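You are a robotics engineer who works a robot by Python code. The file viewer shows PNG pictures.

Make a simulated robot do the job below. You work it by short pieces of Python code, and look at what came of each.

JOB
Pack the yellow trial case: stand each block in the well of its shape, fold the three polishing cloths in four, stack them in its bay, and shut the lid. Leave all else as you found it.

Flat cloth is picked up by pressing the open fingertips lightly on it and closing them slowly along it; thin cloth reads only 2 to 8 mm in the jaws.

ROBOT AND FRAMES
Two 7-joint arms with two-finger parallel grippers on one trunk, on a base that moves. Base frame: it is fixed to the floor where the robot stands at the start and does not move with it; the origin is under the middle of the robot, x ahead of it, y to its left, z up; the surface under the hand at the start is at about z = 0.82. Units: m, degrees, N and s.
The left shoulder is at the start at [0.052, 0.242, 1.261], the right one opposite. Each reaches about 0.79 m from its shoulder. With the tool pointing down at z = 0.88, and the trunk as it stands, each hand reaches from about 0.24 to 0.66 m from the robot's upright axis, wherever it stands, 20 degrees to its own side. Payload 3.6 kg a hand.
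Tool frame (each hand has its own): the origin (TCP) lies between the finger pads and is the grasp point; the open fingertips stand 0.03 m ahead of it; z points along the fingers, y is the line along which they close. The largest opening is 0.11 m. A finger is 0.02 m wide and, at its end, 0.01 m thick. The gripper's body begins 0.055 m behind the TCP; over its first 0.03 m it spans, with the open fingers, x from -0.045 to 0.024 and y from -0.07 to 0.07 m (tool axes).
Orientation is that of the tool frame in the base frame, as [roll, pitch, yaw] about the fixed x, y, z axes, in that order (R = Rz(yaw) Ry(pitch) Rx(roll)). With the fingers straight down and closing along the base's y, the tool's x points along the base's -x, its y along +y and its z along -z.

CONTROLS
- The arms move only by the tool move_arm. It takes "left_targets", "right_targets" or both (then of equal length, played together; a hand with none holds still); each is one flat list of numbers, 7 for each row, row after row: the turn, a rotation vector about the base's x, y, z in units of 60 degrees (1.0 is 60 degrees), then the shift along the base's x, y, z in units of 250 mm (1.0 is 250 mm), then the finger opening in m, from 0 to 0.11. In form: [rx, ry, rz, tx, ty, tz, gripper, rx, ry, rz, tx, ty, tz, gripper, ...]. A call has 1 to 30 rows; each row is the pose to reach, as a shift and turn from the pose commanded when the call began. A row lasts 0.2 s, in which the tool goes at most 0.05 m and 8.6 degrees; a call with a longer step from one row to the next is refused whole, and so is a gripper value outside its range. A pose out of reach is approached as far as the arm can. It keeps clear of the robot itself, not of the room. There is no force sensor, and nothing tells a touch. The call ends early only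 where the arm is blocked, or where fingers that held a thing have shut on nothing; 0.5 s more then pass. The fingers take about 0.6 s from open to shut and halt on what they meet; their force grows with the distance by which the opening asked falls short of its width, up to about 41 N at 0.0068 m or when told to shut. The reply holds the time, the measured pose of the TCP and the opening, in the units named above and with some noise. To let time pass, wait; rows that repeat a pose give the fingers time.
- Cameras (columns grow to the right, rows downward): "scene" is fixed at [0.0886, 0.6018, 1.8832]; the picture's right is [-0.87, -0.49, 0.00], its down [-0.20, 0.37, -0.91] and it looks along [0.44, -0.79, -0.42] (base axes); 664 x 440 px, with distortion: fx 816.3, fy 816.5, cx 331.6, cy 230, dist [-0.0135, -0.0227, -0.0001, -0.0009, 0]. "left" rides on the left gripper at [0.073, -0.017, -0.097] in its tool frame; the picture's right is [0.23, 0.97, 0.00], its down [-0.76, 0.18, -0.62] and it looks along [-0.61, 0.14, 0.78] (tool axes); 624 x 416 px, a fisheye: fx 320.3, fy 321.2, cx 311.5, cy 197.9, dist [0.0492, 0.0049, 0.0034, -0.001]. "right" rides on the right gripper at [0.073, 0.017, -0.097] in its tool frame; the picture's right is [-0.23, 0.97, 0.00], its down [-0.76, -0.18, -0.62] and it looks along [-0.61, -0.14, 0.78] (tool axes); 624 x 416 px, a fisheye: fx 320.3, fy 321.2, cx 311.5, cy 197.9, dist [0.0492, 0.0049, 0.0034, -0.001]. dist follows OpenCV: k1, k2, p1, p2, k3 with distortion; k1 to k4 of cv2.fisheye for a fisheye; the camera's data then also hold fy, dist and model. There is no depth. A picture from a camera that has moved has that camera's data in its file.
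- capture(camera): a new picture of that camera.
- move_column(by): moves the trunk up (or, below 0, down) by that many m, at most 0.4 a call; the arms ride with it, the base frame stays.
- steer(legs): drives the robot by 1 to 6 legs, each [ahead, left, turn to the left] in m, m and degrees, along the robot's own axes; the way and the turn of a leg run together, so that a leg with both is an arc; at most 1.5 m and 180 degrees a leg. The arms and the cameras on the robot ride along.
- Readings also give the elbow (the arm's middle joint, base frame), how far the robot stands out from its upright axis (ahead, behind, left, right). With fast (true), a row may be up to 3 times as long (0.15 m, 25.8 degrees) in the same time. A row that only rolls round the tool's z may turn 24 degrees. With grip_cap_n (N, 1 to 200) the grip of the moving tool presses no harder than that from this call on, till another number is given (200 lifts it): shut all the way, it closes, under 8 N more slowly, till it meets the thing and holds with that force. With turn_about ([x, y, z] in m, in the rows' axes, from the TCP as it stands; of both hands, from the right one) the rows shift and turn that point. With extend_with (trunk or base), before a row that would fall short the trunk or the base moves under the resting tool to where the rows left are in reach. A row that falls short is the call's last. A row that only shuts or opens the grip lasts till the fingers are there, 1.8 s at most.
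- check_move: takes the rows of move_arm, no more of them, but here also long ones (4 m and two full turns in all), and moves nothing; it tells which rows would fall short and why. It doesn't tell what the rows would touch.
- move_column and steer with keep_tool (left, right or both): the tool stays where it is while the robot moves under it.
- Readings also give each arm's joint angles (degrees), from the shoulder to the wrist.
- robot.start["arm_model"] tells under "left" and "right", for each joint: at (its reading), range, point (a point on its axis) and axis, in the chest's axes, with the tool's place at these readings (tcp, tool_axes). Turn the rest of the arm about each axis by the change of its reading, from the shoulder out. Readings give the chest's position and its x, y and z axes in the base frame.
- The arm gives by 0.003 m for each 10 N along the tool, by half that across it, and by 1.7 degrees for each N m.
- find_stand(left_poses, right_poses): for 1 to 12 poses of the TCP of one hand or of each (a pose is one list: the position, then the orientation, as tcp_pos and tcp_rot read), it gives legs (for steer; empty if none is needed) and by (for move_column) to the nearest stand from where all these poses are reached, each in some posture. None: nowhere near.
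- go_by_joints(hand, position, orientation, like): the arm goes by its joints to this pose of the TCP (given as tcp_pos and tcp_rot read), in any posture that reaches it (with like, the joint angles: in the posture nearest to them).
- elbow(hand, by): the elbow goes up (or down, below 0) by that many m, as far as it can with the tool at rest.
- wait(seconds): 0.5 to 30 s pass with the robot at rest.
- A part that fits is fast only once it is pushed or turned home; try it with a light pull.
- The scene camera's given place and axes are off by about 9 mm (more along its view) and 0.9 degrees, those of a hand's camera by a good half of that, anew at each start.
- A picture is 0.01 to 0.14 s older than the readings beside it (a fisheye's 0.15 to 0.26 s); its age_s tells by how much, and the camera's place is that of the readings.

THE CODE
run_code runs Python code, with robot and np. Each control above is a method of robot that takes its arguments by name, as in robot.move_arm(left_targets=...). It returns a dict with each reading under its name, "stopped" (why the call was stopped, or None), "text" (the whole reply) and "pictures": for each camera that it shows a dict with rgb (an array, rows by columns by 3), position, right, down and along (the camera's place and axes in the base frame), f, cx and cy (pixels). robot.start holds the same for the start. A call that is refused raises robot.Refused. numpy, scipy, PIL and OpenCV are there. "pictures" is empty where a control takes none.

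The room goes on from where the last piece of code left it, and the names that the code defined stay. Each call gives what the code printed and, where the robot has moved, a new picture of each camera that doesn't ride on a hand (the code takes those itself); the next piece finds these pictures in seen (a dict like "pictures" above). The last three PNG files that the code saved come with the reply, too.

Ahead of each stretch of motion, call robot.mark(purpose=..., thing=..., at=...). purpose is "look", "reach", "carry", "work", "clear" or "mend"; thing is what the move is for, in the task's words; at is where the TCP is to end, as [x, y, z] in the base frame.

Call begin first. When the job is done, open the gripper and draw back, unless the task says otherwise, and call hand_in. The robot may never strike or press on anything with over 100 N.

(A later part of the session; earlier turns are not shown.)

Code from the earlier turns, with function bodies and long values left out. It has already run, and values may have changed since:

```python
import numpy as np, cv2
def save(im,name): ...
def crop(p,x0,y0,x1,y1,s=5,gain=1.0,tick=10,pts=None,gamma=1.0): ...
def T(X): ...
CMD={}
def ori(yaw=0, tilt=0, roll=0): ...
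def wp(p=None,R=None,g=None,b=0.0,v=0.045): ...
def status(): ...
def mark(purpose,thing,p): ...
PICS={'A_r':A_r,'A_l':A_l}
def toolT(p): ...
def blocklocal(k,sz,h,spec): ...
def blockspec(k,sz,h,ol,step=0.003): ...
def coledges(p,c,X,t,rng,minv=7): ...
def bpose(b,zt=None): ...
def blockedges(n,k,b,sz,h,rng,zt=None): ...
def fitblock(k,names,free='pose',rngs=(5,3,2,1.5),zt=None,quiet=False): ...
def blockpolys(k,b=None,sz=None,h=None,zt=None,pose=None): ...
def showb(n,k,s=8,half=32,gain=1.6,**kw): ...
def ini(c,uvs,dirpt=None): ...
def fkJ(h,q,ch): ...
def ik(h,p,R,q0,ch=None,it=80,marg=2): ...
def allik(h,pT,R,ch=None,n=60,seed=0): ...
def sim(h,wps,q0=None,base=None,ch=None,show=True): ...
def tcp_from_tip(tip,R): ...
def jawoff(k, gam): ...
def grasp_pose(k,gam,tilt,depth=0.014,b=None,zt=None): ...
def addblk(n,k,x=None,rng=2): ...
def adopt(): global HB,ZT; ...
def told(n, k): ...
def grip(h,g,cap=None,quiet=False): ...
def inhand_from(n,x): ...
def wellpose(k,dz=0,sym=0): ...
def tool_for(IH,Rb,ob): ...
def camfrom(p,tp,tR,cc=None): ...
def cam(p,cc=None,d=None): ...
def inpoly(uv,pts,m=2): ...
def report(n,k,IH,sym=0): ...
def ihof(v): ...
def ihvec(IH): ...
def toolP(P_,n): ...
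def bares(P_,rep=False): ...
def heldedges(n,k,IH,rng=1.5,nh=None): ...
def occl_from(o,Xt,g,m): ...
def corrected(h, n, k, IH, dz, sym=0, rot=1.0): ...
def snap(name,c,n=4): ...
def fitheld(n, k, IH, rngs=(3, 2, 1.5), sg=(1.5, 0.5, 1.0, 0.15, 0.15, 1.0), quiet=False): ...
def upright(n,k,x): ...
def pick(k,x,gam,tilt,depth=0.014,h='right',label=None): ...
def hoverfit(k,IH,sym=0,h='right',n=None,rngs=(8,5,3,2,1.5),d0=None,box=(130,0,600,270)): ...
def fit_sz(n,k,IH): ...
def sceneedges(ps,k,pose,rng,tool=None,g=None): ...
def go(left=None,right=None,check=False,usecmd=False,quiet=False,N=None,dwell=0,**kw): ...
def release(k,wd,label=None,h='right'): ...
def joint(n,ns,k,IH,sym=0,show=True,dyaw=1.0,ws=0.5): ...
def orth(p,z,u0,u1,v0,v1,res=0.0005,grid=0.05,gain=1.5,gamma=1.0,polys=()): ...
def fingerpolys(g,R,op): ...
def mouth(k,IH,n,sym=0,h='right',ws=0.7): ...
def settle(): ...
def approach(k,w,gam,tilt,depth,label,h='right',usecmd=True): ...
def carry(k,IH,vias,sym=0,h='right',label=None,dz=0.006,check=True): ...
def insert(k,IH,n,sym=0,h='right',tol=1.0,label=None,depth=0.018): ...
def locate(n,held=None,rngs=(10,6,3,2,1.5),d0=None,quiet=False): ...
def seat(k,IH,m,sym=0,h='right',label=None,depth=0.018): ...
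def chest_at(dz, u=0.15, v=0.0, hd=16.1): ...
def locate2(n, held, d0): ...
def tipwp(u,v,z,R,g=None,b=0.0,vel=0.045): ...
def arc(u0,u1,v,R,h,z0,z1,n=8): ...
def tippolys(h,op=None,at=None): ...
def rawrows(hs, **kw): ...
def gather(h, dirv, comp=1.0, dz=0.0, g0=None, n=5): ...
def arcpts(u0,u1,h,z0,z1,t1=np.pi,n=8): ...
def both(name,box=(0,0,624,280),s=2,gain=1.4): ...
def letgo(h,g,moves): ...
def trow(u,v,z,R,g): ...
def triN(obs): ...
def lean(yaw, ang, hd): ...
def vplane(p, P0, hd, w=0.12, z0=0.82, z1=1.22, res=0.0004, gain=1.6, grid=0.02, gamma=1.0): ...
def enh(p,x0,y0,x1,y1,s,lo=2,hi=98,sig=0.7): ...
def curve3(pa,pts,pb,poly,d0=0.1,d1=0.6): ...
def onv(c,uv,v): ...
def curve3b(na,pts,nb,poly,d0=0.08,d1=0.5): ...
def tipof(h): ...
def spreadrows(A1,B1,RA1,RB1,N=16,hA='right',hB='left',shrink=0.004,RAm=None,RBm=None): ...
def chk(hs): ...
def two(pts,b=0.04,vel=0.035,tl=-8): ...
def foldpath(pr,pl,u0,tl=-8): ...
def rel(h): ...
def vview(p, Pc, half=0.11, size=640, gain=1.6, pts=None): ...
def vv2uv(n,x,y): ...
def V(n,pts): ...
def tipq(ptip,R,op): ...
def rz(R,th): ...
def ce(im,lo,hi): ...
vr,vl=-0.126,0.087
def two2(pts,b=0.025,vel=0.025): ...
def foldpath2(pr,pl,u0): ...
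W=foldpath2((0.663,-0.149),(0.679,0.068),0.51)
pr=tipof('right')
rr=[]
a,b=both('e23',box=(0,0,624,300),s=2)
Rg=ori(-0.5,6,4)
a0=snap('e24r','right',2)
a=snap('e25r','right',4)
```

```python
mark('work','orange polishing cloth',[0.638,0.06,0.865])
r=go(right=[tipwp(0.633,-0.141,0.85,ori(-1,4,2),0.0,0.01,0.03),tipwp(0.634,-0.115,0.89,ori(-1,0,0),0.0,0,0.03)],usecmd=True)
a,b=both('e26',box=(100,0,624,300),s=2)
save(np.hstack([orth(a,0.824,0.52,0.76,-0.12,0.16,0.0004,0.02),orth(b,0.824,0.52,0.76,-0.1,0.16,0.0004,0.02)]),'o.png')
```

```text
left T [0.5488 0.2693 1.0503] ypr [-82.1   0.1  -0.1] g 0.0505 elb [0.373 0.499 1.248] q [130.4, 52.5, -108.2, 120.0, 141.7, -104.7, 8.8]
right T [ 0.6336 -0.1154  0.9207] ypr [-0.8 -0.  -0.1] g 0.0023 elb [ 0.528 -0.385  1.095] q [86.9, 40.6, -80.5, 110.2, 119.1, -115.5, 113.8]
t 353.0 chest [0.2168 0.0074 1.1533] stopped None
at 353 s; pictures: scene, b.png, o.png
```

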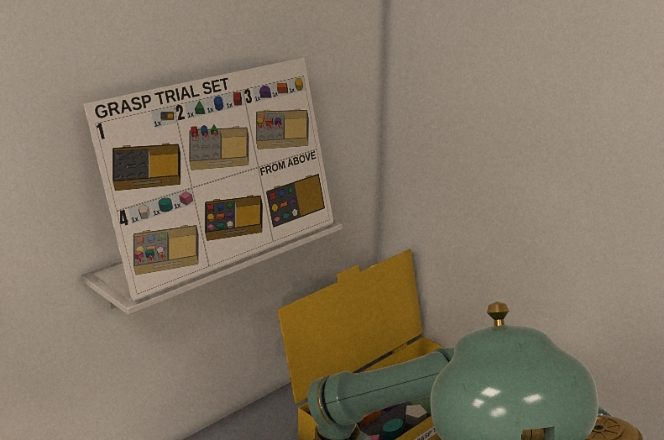

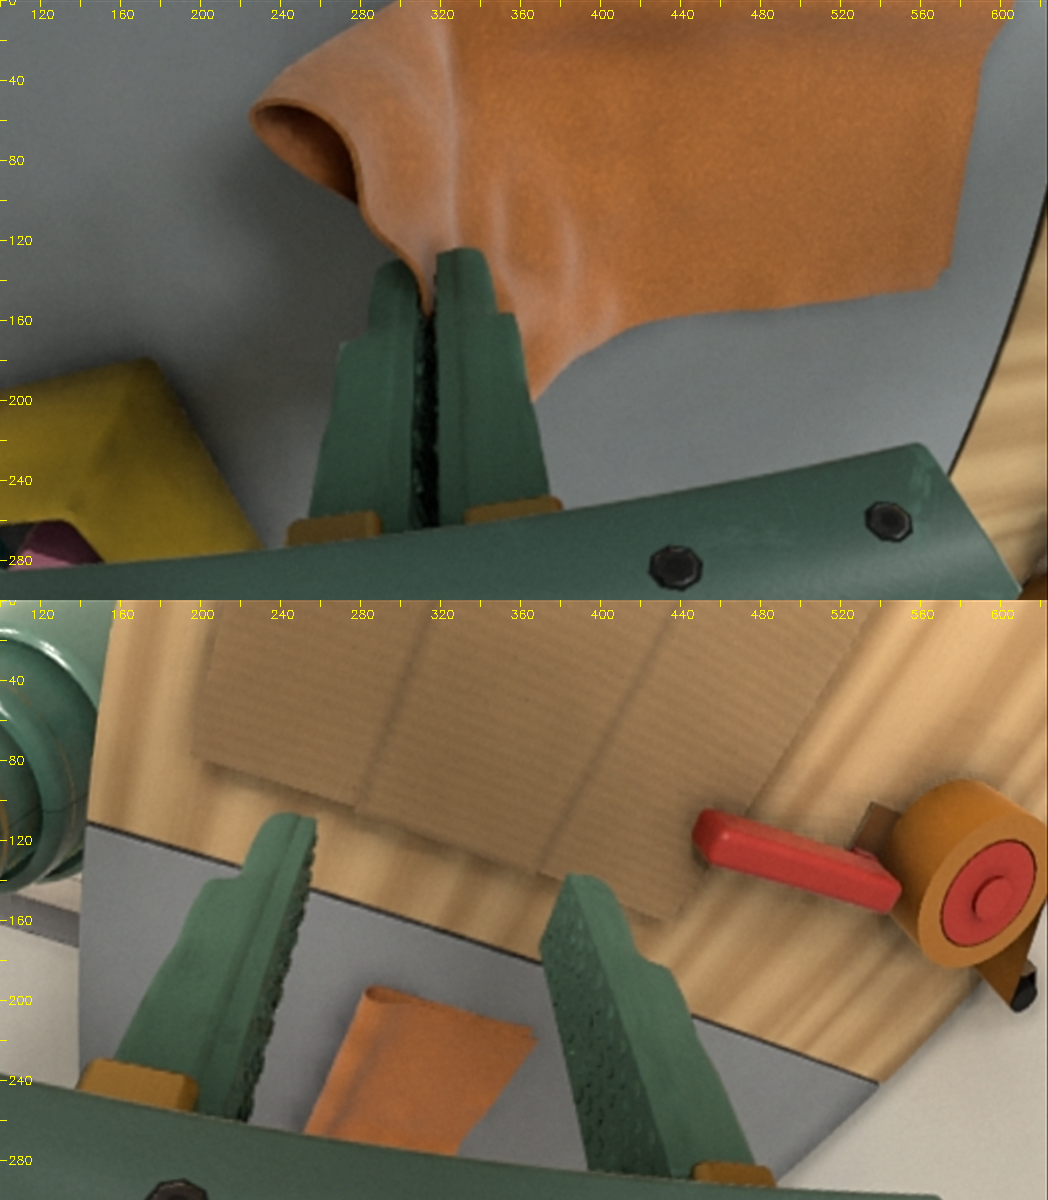

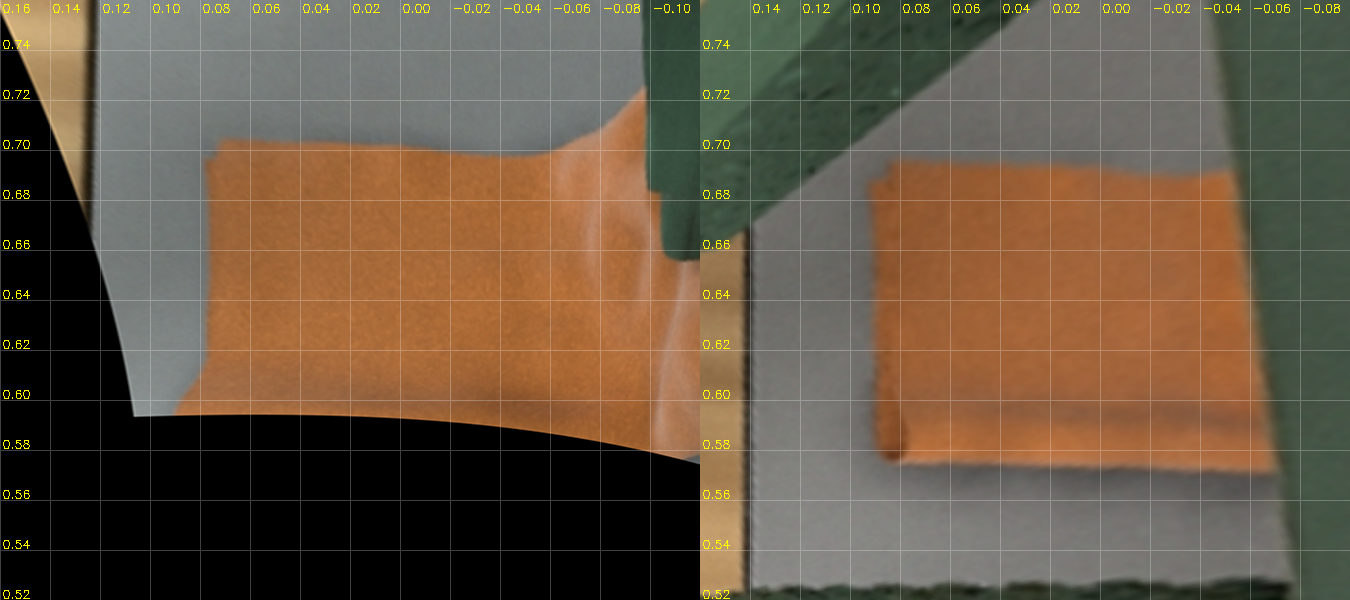

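```python
W=dict(right=[tipwp(0.635,-0.06,0.912,ori(-1,0,-4),0.0,0.03,0.03),tipwp(0.637,0.005,0.893,ori(-1.5,0,-12),0.0,0.02,0.03),tipwp(0.638,0.040,0.86,ori(-2,0,-18),0.0,0.01,0.025),tipwp(0.6385,0.050,0.838,ori(-2,0,-20),0.0,0,0.018)],
       left=[wp([0.53,0.30,1.06],ori(-80),0.05)])
if go(**W,check=True):
    r=go(**W,usecmd=True); settle()
    a,b=both('e27',box=(100,0,560,300),s=2.2)
```

```text
10 rows: every row is in reach
left T [0.5294 0.2996 1.0596] ypr [-80.    0.2  -0.2] g 0.0505 elb [0.34  0.519 1.243] q [133.8, 59.3, -109.3, 123.0, 144.4, -108.7, 9.5]
right T [0.6384 0.0609 0.8663] ypr [ -1.9   0.1 -19.9] g 0.0023 elb [ 0.559 -0.148  1.096] q [90.9, -4.1, -97.1, 68.0, 124.2, -124.7, 124.8]
t 355.4 chest [0.2168 0.0078 1.1534] stopped None
at 356 s; pictures: scene, b.png
```

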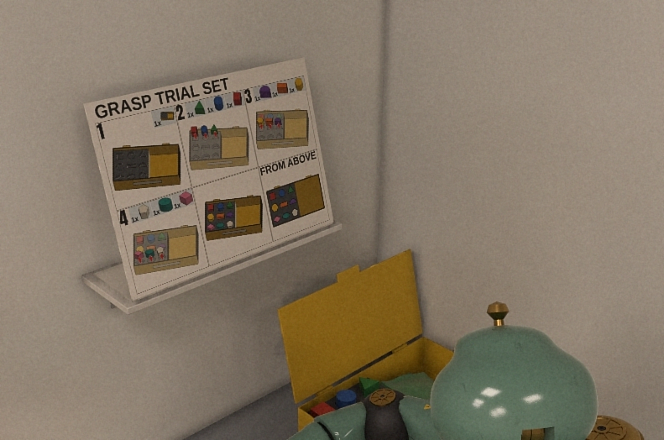

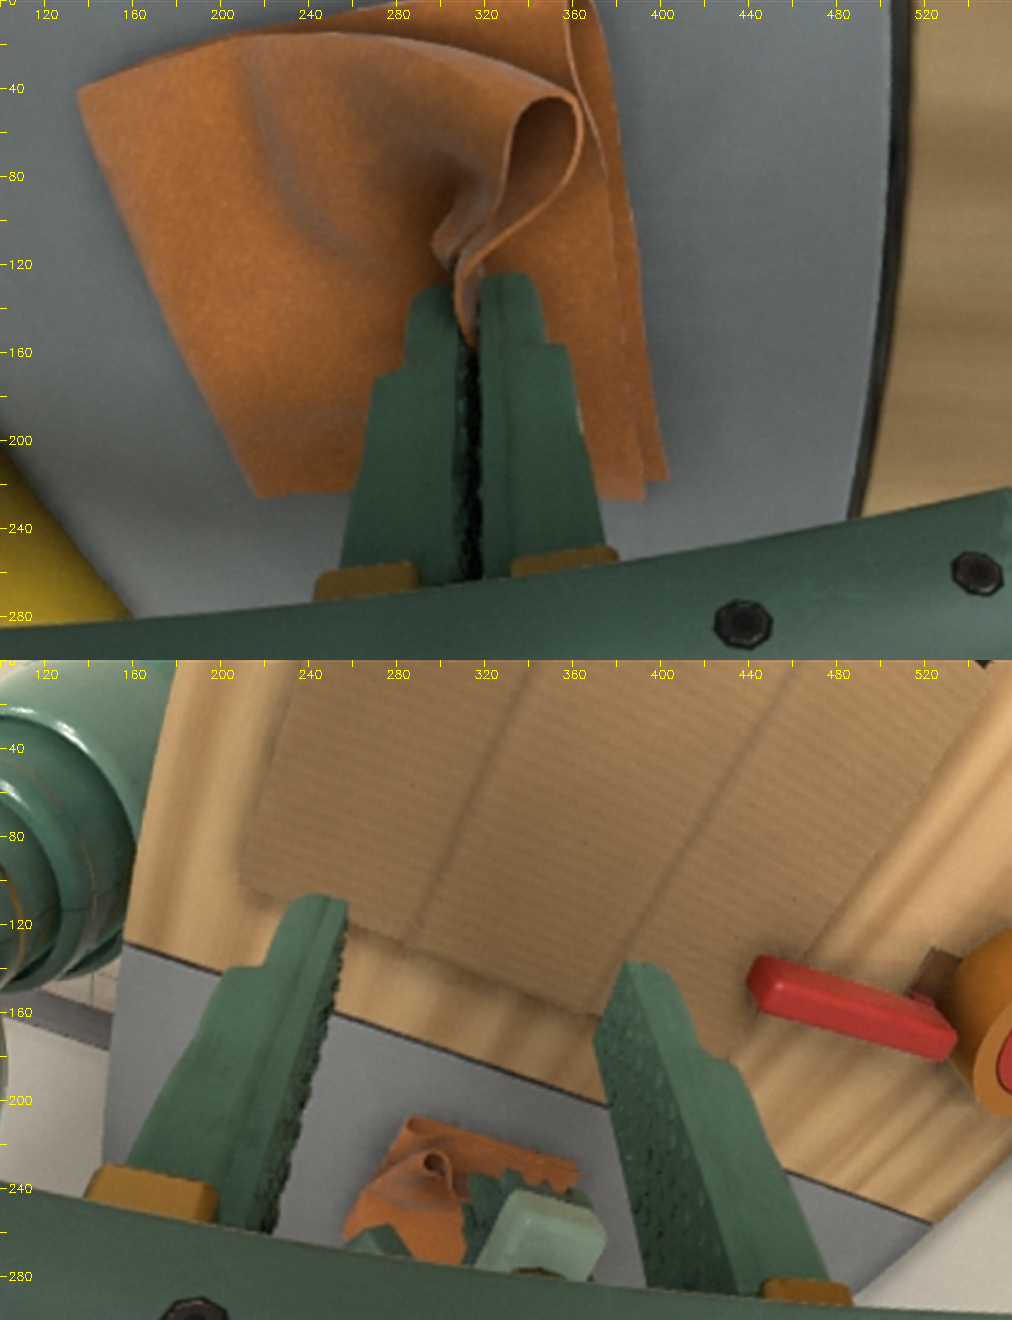

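```python
mark('clear','orange polishing cloth',[0.635,0.09,0.89])
p0=T(CMD['right'][0]); R=CMD['right'][1]
rows=[(p0+[0,0.002,0.003],R,0.026),(p0+[0,0.005,0.003],R,0.030),(p0+[-0.001,0.016,0.0],R,0.030),(p0+[-0.002,0.030,-0.002],R,0.030),(p0+[-0.003,0.044,-0.002],R,0.030),(p0+[-0.003,0.054,0.0],R,0.030),(p0+[-0.004,0.058,0.018],R,0.030),(p0+[-0.005,0.045,0.042],ori(-2,0,-15),0.030)]
r=rawrows({'right':rows}); settle(); status()
a=snap('e28r','right',6); b=snap('e28l','left',6)
save(np.hstack([crop(a,110,0,370,220,3.5,1.4,10),crop(b,240,190,400,300,7,1.4,10)]),'b.png')
save(np.hstack([orth(a,0.828,0.54,0.74,-0.08,0.12,0.0003,0.02),orth(b,0.828,0.54,0.74,-0.08,0.12,0.0003,0.02)]),'o.png')
```

```text
left T [0.5286 0.2999 1.0601] ypr [-80.1   0.2  -0.2] g 0.0505 elb [0.34  0.519 1.243] q [134.1, 59.4, -109.3, 123.1, 144.7, -108.9, 9.6]
right T [0.6349 0.1042 0.9076] ypr [ -1.8  -0.1 -14.9] g 0.0304 elb [ 0.554 -0.124  1.114] q [93.8, -8.6, -92.1, 64.2, 126.7, -125.8, 125.2]
t 359.1 chest [0.2171 0.0077 1.1528] stopped None
at 359 s; pictures: scene, o.png
```

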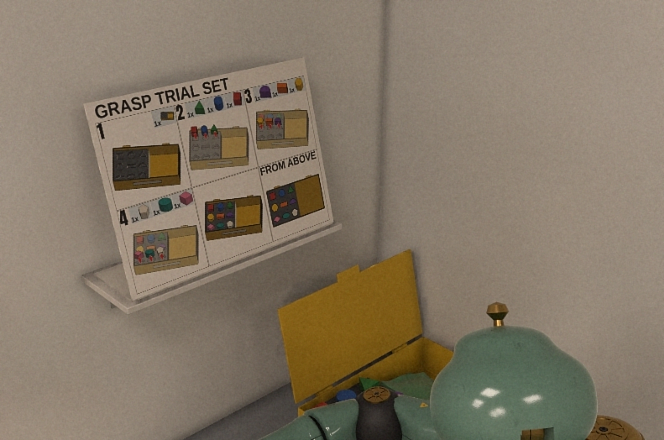

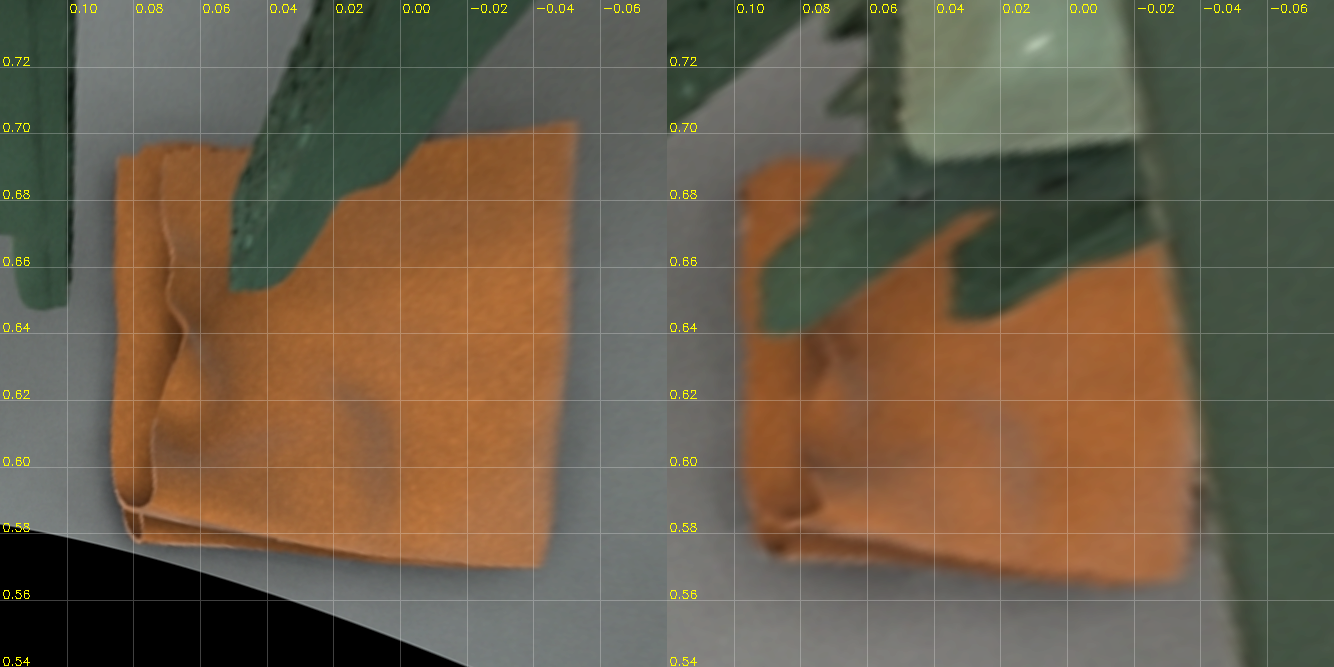

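```python
mark('reach','orange polishing cloth',[0.635,-0.028,0.91])
r=go(right=[tipwp(0.635,-0.028,0.885,ori(-3,0,5),0.048)],usecmd=True); settle()
a=snap('e29r','right',8); b=snap('e29l','left',8)
save(np.hstack([crop(a,220,0,560,220,3,1.4,10),crop(b,240,190,400,300,6,1.4,10)]),'b.png')
save(np.hstack([orth(a,0.828,0.54,0.74,-0.08,0.12,0.0003,0.02,polys=tippolys('right')),orth(b,0.828,0.54,0.74,-0.08,0.12,0.0003,0.02)]),'o.png')
```

```text
left T [0.5292 0.2997 1.0599] ypr [-80.1   0.2  -0.2] g 0.0505 elb [0.34  0.519 1.243] q [133.9, 59.3, -109.3, 123.0, 144.4, -108.7, 9.5]
right T [ 0.6356 -0.0302  0.9145] ypr [-2.6  0.1  4.8] g 0.049 elb [ 0.552 -0.323  1.08 ] q [85.2, 28.2, -79.4, 103.3, 114.6, -111.4, 118.2]
t 361.3 chest [0.2168 0.0076 1.1534] stopped None
at 362 s; pictures: scene, b.png, o.png
```

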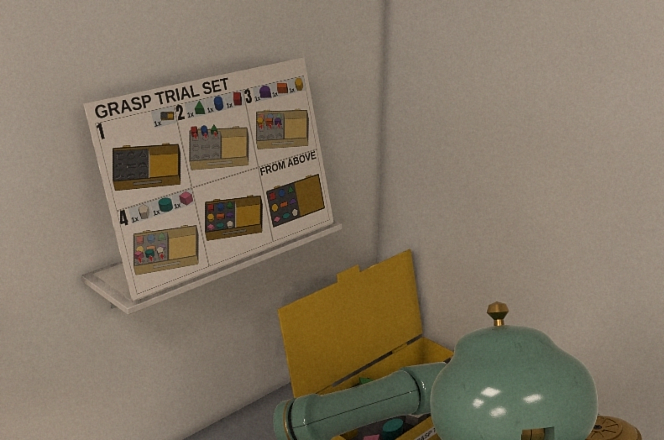

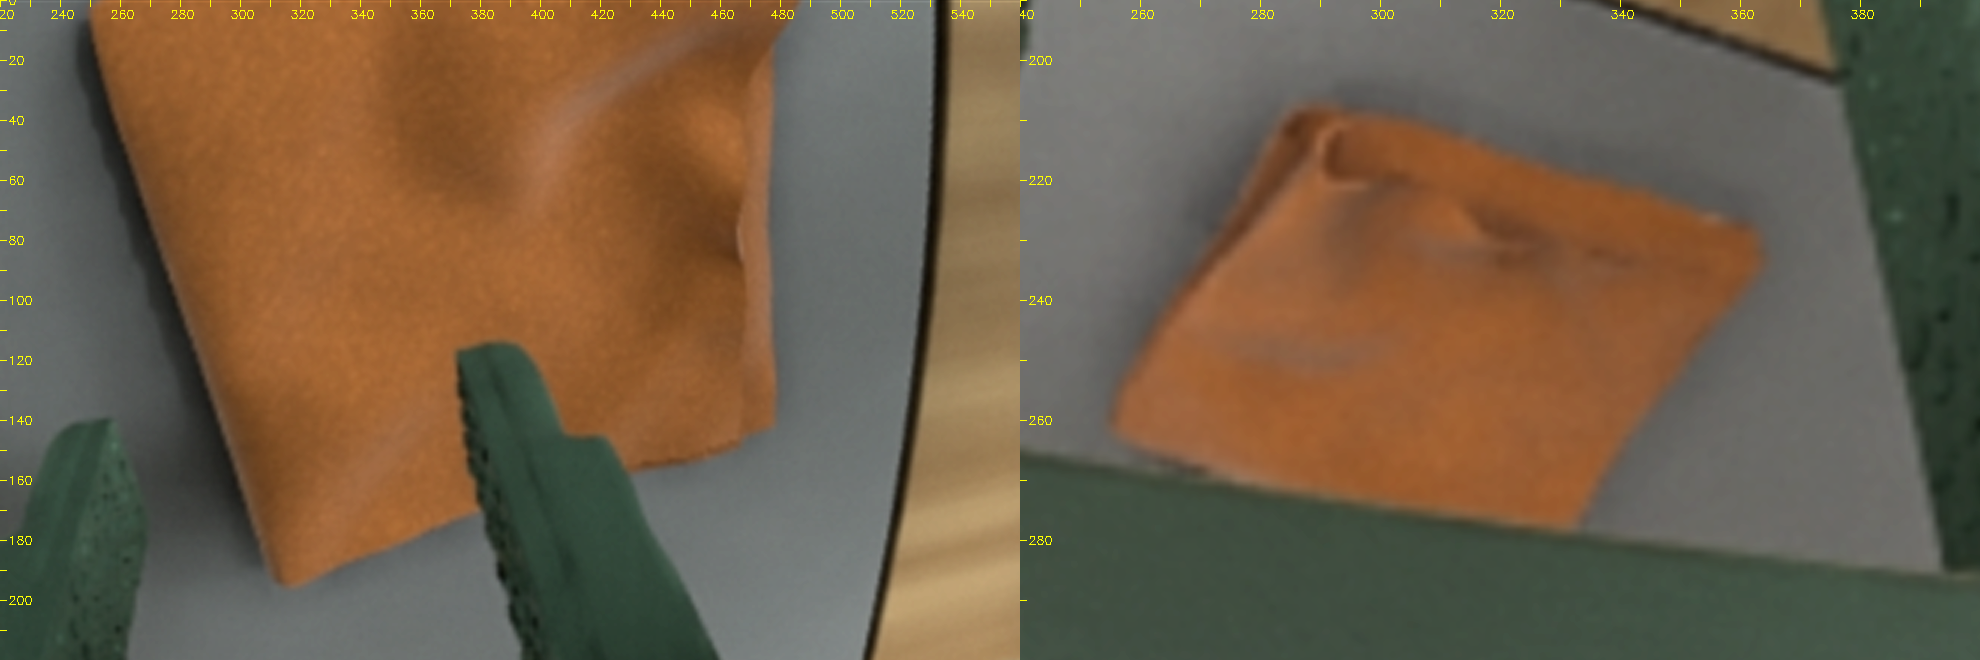

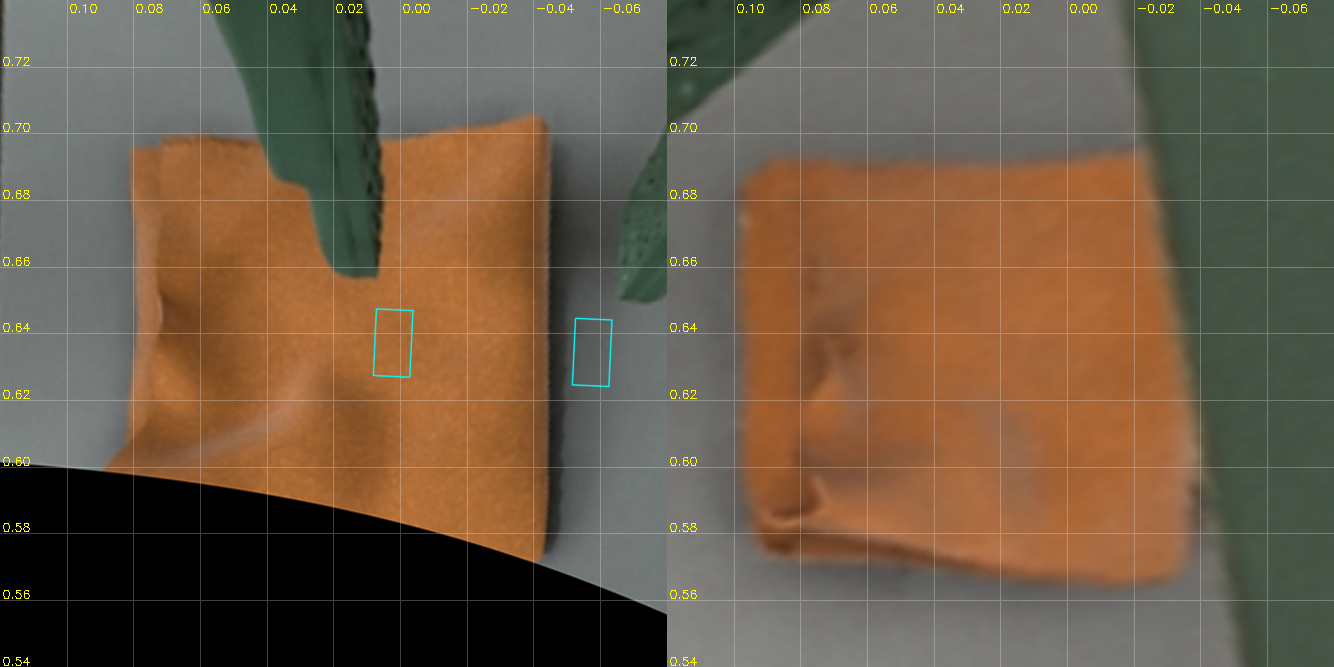

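```python
Rg=ori(-1,0,5)
mark('reach','orange polishing cloth',[0.635,-0.03,0.852])
r=go(right=[tipwp(0.635,-0.028,0.85,Rg,0.045,0.01),tipwp(0.635,-0.028,0.8215,Rg,0.045,0,0.02)],usecmd=True)
a0=snap('e30r','right',2)
mark('work','orange polishing cloth',[0.636,-0.012,0.852])
r=rawrows({'right':gather('right',[0.017,1,0],comp=0.9)},grip_cap_n=20); status()
a=snap('e31r','right',4)
save(np.hstack([crop(a0,200,0,500,220,3,1.4,10),crop(a,200,0,500,220,3,1.4,10)]),'b.png')
```

```text
left T [0.5285 0.2999 1.0603] ypr [-80.    0.2  -0.1] g 0.0505 elb [0.34  0.519 1.243] q [133.8, 59.3, -109.3, 123.0, 144.4, -108.7, 9.5]
right T [ 0.6353 -0.0306  0.8528] ypr [-0.8 -0.   4.6] g 0.0452 elb [ 0.542 -0.32   1.041] q [77.3, 27.4, -80.3, 99.9, 104.5, -106.3, 111.0]
t 363.0 chest [0.2159 0.0075 1.1536] stopped None
left T [0.5286 0.2997 1.0604] ypr [-80.1   0.2  -0.1] g 0.0505 elb [0.34  0.519 1.243] q [133.8, 59.3, -109.3, 123.0, 144.4, -108.7, 9.5]
right T [ 0.6362 -0.0119  0.855 ] ypr [-0.9 -0.   5. ] g 0.0046 elb [ 0.546 -0.304  1.042] q [77.9, 24.4, -80.5, 97.7, 104.6, -106.2, 111.9]
t 365.2 chest [0.2158 0.0073 1.1535] stopped None
at 365 s; pictures: scene, b.png
```

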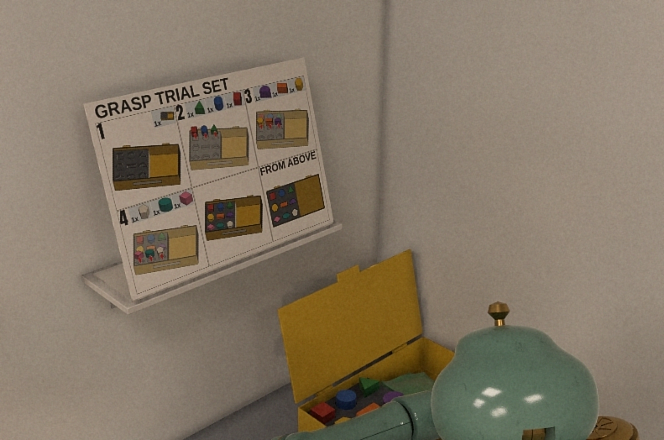

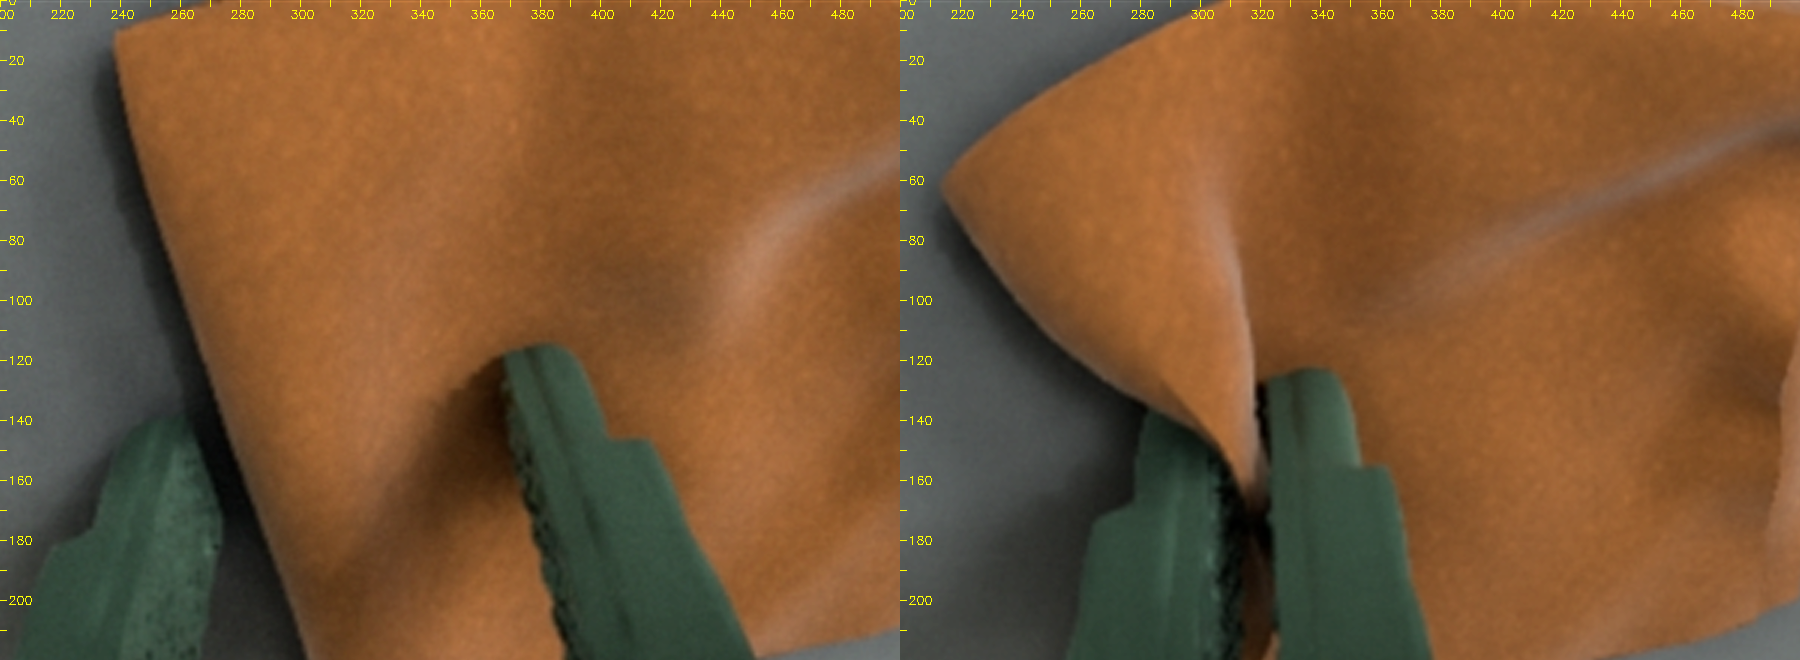

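```python
mark('carry','orange polishing cloth',[0.735,-0.511,0.895])
r=go(right=[tipwp(0.637,0.004,0.88,ori(-1,0,3),0.0,0.03,0.03),tipwp(0.64,0.0,0.98,ori(-5,0,0),0.0,0,0.04)],usecmd=True)
a,b=both('e32',box=(100,0,560,300),s=2.2)
```

```text
left T [0.529  0.2999 1.0599] ypr [-80.1   0.2  -0.2] g 0.0505 elb [0.34  0.519 1.243] q [134.0, 59.3, -109.2, 123.0, 144.6, -108.8, 9.5]
right T [0.6404 0.0005 1.0101] ypr [-4.9 -0.1  0.1] g 0.0038 elb [ 0.571 -0.279  1.161] q [101.8, 20.1, -82.6, 95.7, 133.5, -120.7, 128.1]
t 366.7 chest [0.217  0.0077 1.1528] stopped None
at 367 s; pictures: scene, b.png
```

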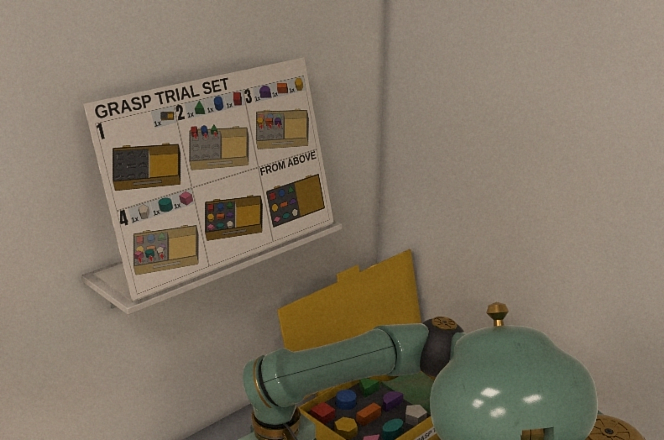

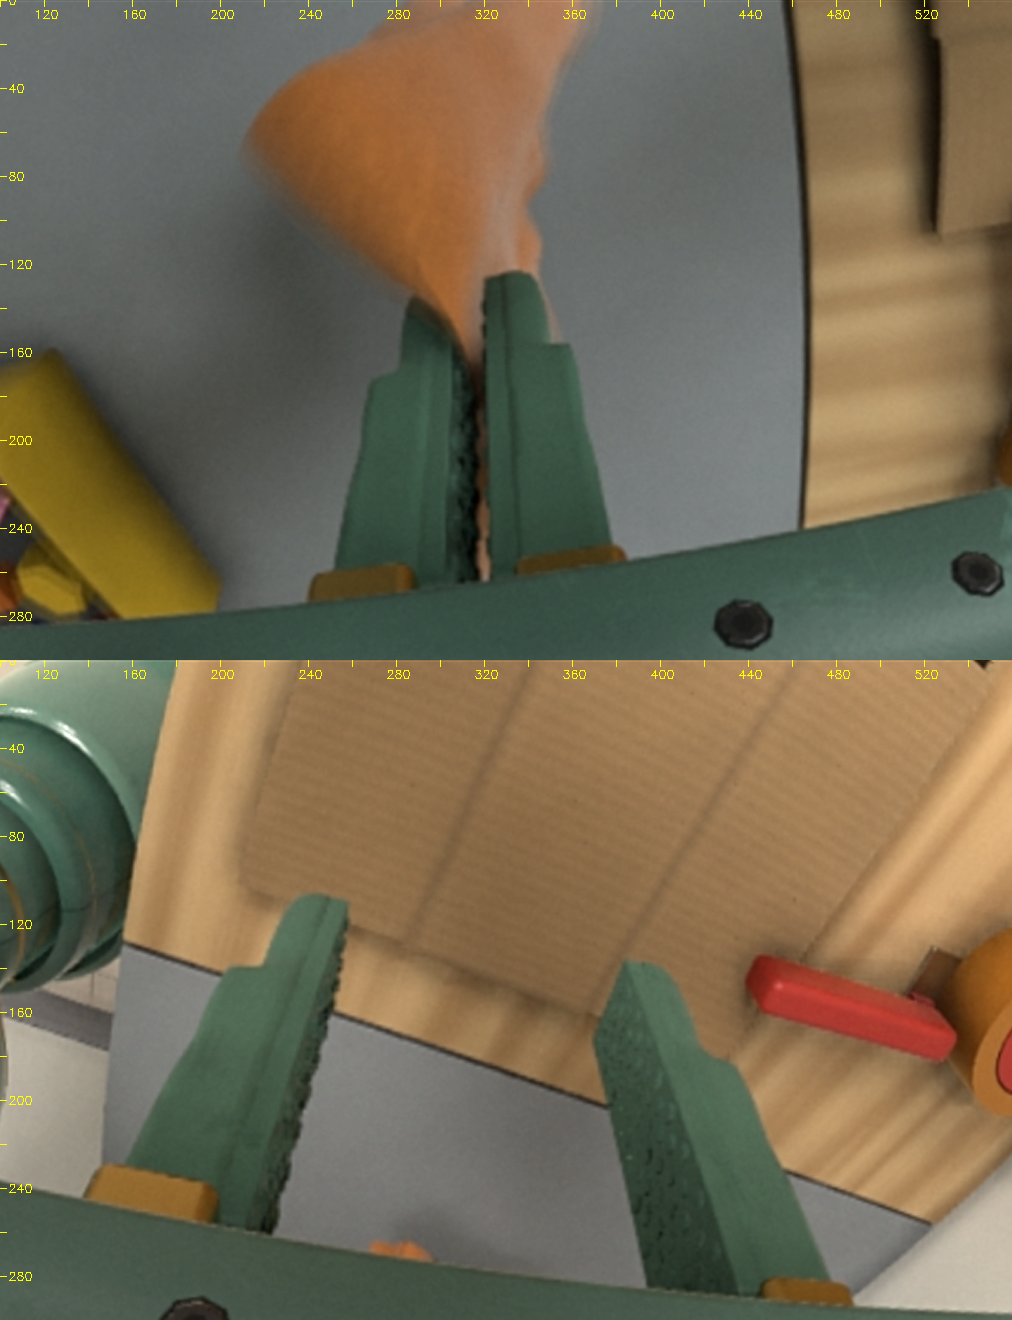

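```python
W=dict(right=[tipwp(0.645,-0.07,1.035,ori(-14),0.0,0.04),tipwp(0.66,-0.27,1.035,ori(-45),0.0,0.08),tipwp(0.775,-0.511,1.03,ori(-90,0,12),0.0,0.03),tipwp(0.802,-0.511,0.995,ori(-90,0,14),0.0,0,0.03)])
if go(**W,check=True):
    r=go(**W,usecmd=True); settle()
    a=snap('e33r','right',4); s=snap('e33s','scene',6)
    save(np.hstack([crop(a,100,0,560,300,2,1.6,20),crop(s,360,300,480,420,5,1.8,10)]),'b.png')
```

```text
15 rows: every row is in reach
left T [0.5292 0.2996 1.0599] ypr [-80.1   0.2  -0.2] g 0.0505 elb [0.34  0.519 1.243] q [134.0, 59.3, -109.3, 123.0, 144.5, -108.8, 9.5]
right T [ 0.7951 -0.5116  1.0243] ypr [-89.9  -0.1  13.7] g 0.0038 elb [ 0.468 -0.467  1.163] q [102.9, 60.2, -80.4, 51.3, 117.2, -104.4, 119.6]
t 372.2 chest [0.217  0.0074 1.153 ] stopped None
at 373 s; pictures: scene, b.png
```

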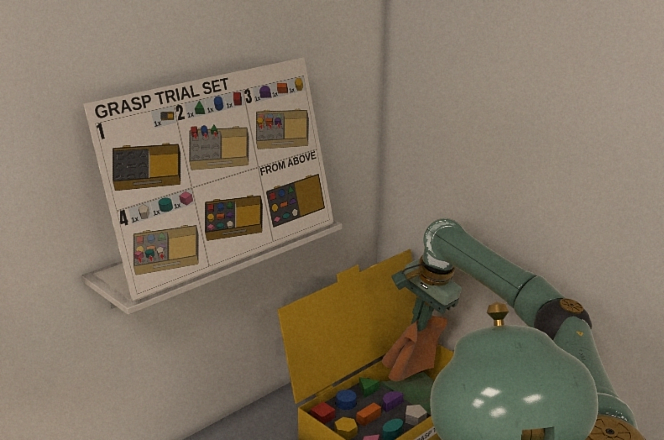

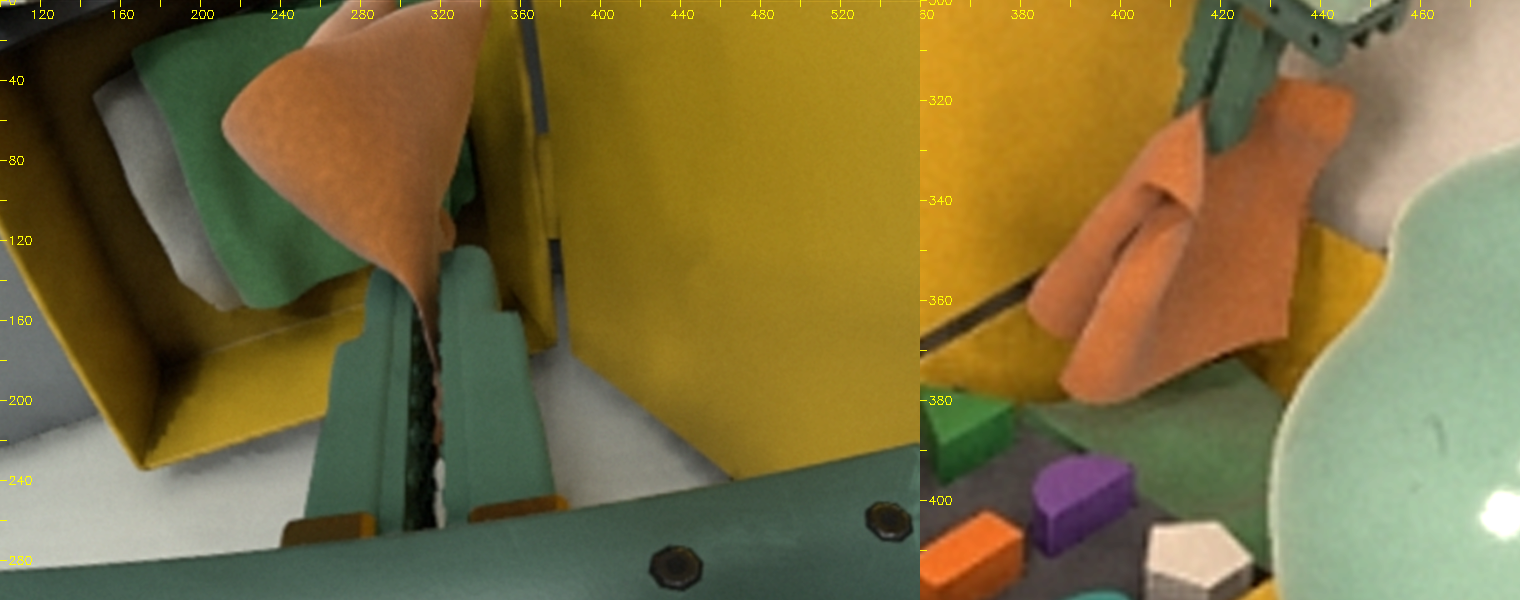

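```python
vv=-0.511
W=dict(right=[tipwp(0.826,vv,0.966,ori(-90,0,19),0.0,0.012,0.025),tipwp(0.802,vv,0.938,ori(-90,0,20),0.0,0.015,0.022),tipwp(0.766,vv,0.898,ori(-90,0,20),0.0,0.015,0.022),tipwp(0.742,vv,0.868,ori(-90,0,20),0.0,0,0.02)])
sim('right',W['right'])
if go(**W,check=True):
    r=go(**W,usecmd=True); settle()
    a=snap('e34r','right',4); s=snap('e34s','scene',6)
    save(np.hstack([crop(a,100,0,600,300,2,1.6,20),crop(s,360,310,480,430,5,1.8,10)]),'b.png')
    save(orth(a,0.86,0.66,0.88,-0.61,-0.41,0.0003,0.02),'o.png')
```

```text
sim err 0.0 q [ 84.  78. -83.  80. 105. -70. 118.] elbow [ 0.382 -0.519  1.127] min v -0.519
9 rows: every row is in reach
left T [0.529  0.2996 1.0599] ypr [-80.    0.2  -0.2] g 0.0505 elb [0.34  0.519 1.243] q [133.9, 59.3, -109.3, 123.0, 144.5, -108.8, 9.5]
right T [ 0.7318 -0.5105  0.8953] ypr [-89.8   0.1  19.8] g 0.0038 elb [ 0.382 -0.519  1.125] q [82.2, 78.1, -81.6, 79.7, 104.8, -71.2, 118.1]
t 374.9 chest [0.217  0.0073 1.153 ] stopped None
at 375 s; pictures: scene, b.png, o.png
```

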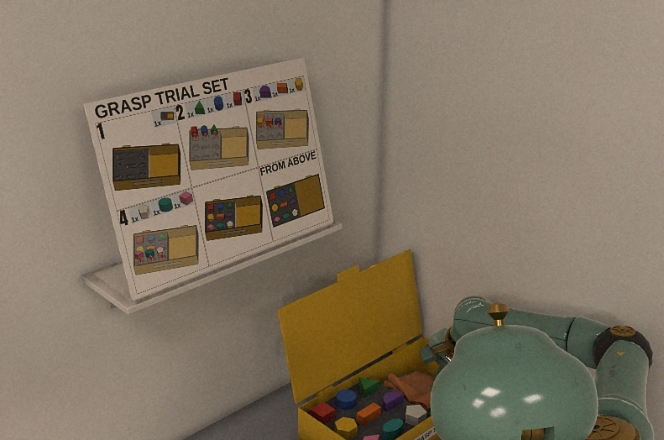

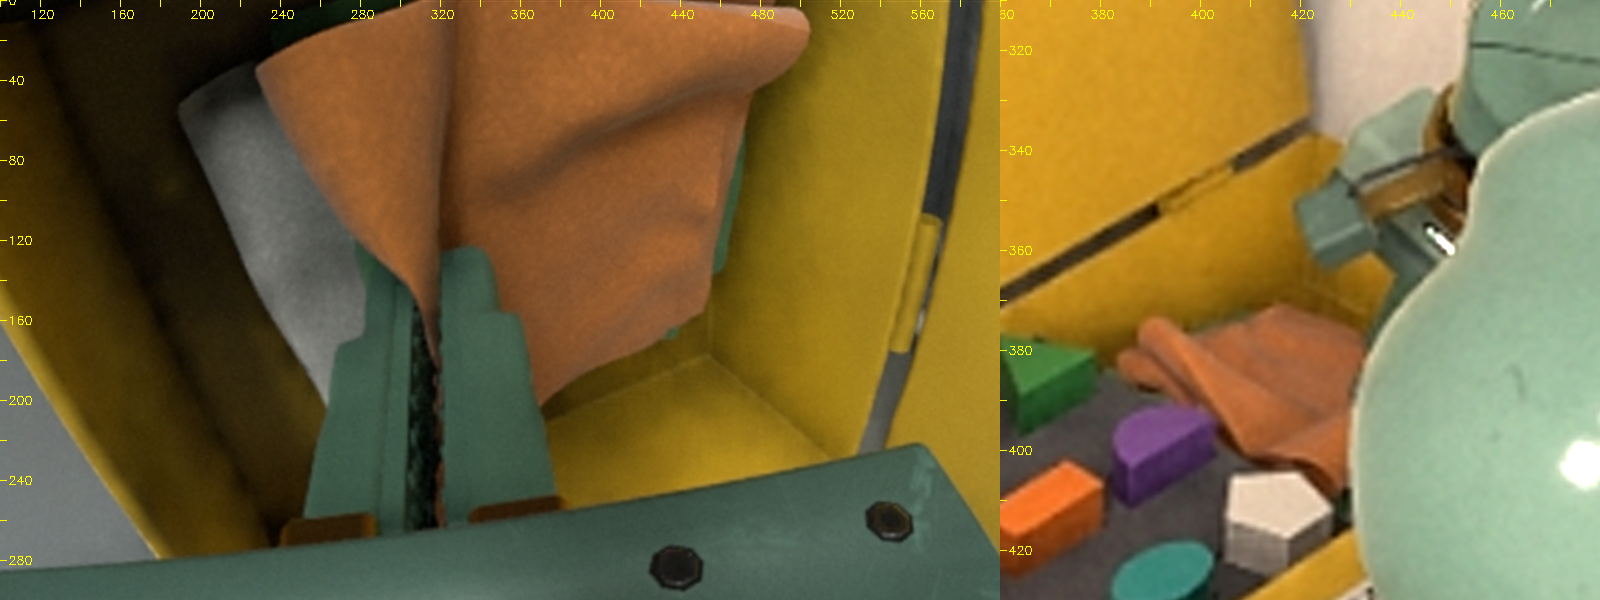

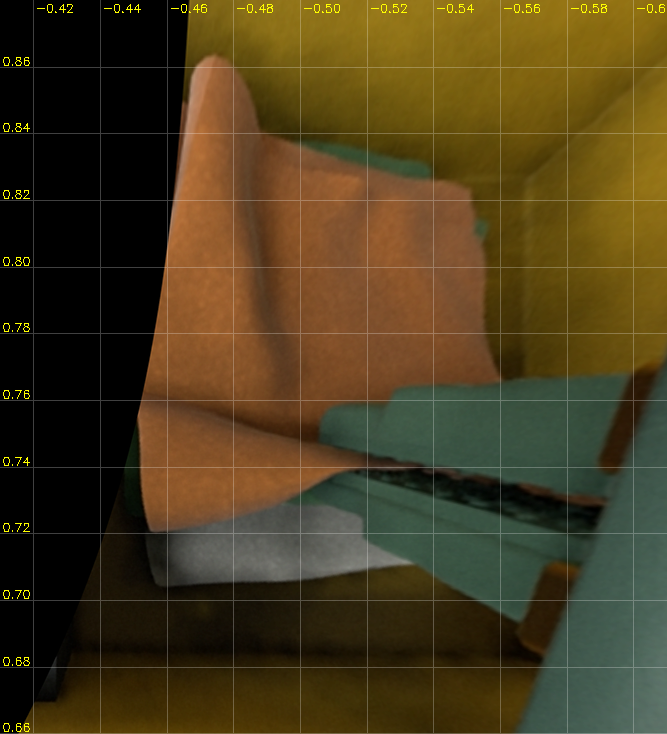

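```python
R17=ori(-90,0,17)
rows=[trow(0.740,vv,0.862,ori(-90,0,18),0.0),trow(0.738,vv,0.859,R17,0.0)]
r=rawrows({'right':rows})
mark('clear','orange polishing cloth',[0.73,-0.48,0.99])
rows=[trow(0.737,vv,0.860,R17,0.022),trow(0.733,vv,0.862,ori(-90,0,15),0.026),trow(0.722,vv,0.868,ori(-90,0,11),0.026),trow(0.715,vv,0.888,ori(-90,0,8),0.026),trow(0.716,vv+0.005,0.917,ori(-89,0,4),0.03),trow(0.724,vv+0.025,0.94,ori(-87,0,1),0.04),trow(0.73,vv+0.04,0.95,ori(-85,0,0),0.04)]
r=rawrows({'right':rows}); settle(); status()
a=snap('e35r','right',4); s=snap('e35s','scene',6)
save(np.hstack([crop(a,160,0,560,260,2.5,1.6,20),crop(s,360,320,470,450,5,1.8,10)]),'b.png')
save(orth(a,0.86,0.66,0.88,-0.61,-0.41,0.0003,0.02),'o.png')
```

```text
left T [0.529  0.2996 1.0599] ypr [-80.    0.2  -0.2] g 0.0505 elb [0.34  0.519 1.243] q [133.9, 59.3, -109.2, 123.0, 144.5, -108.8, 9.5]
right T [ 0.7305 -0.4711  0.9802] ypr [-84.8  -0.2  -0. ] g 0.0399 elb [ 0.441 -0.487  1.15 ] q [99.4, 66.3, -84.3, 69.1, 126.7, -115.7, 132.3]
t 378.5 chest [0.217  0.0073 1.1529] stopped None
at 378 s; pictures: scene, b.png, o.png
```

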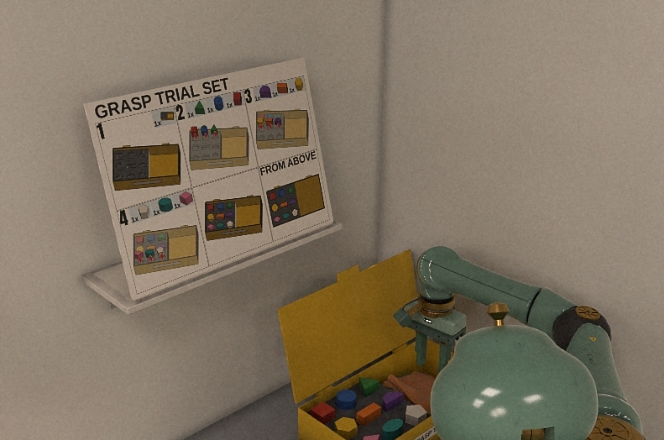

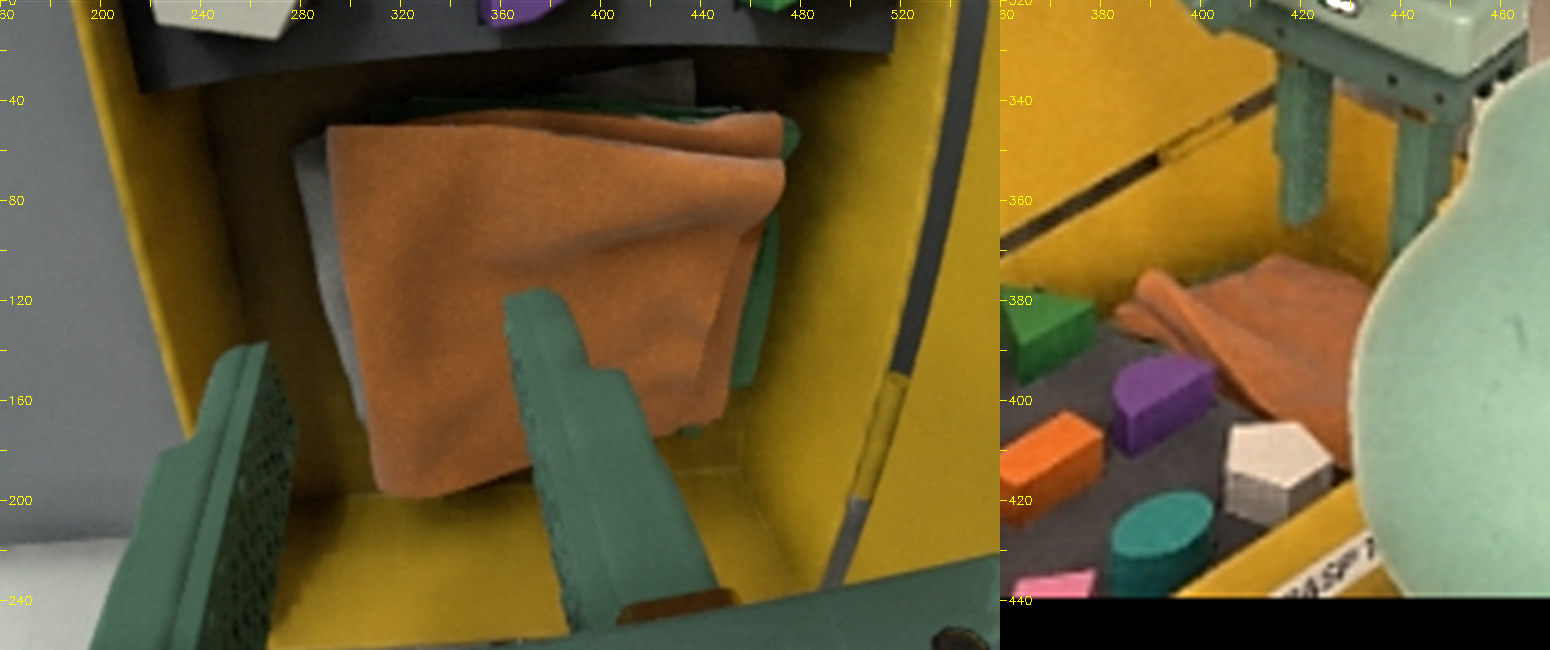

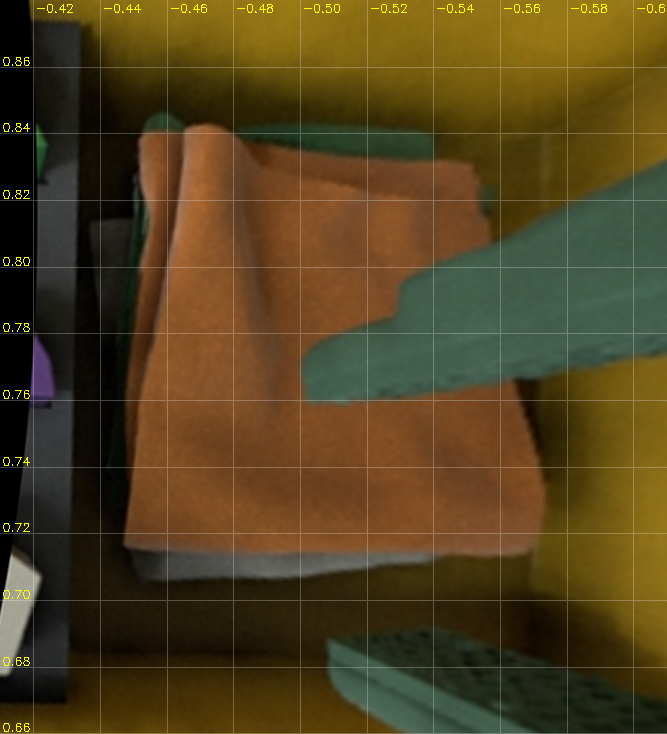

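```python
s=snap('e35s','scene',12)
print(triN([('e35r',(473,70)),('e35s',(389.5,374.5))]), triN([('e35r',(471,47)),('e35s',(383.5,382))]), triN([('e35r',(449,166)),('e35s',(415.5,371))]))
save(crop(s,265,240,450,440,6,1.7,10),'b.png')
im,uv=vview(PICS['e4r'],[0.89,-0.42,1.0],0.24,900,1.3); save(im,'o.png')
```

```text
(array([ 0.8324, -0.4625,  0.8818]), [(1.6, -0.7), (0.5, 0.2)]) (array([ 0.8377, -0.4513,  0.8656]), [(1.9, -0.8), (0.6, 0.3)]) (array([ 0.8433, -0.564 ,  0.8368]), [(2.3, -2.8), (1.5, -0.3)])
at 378 s; pictures: b.png, o.png
```

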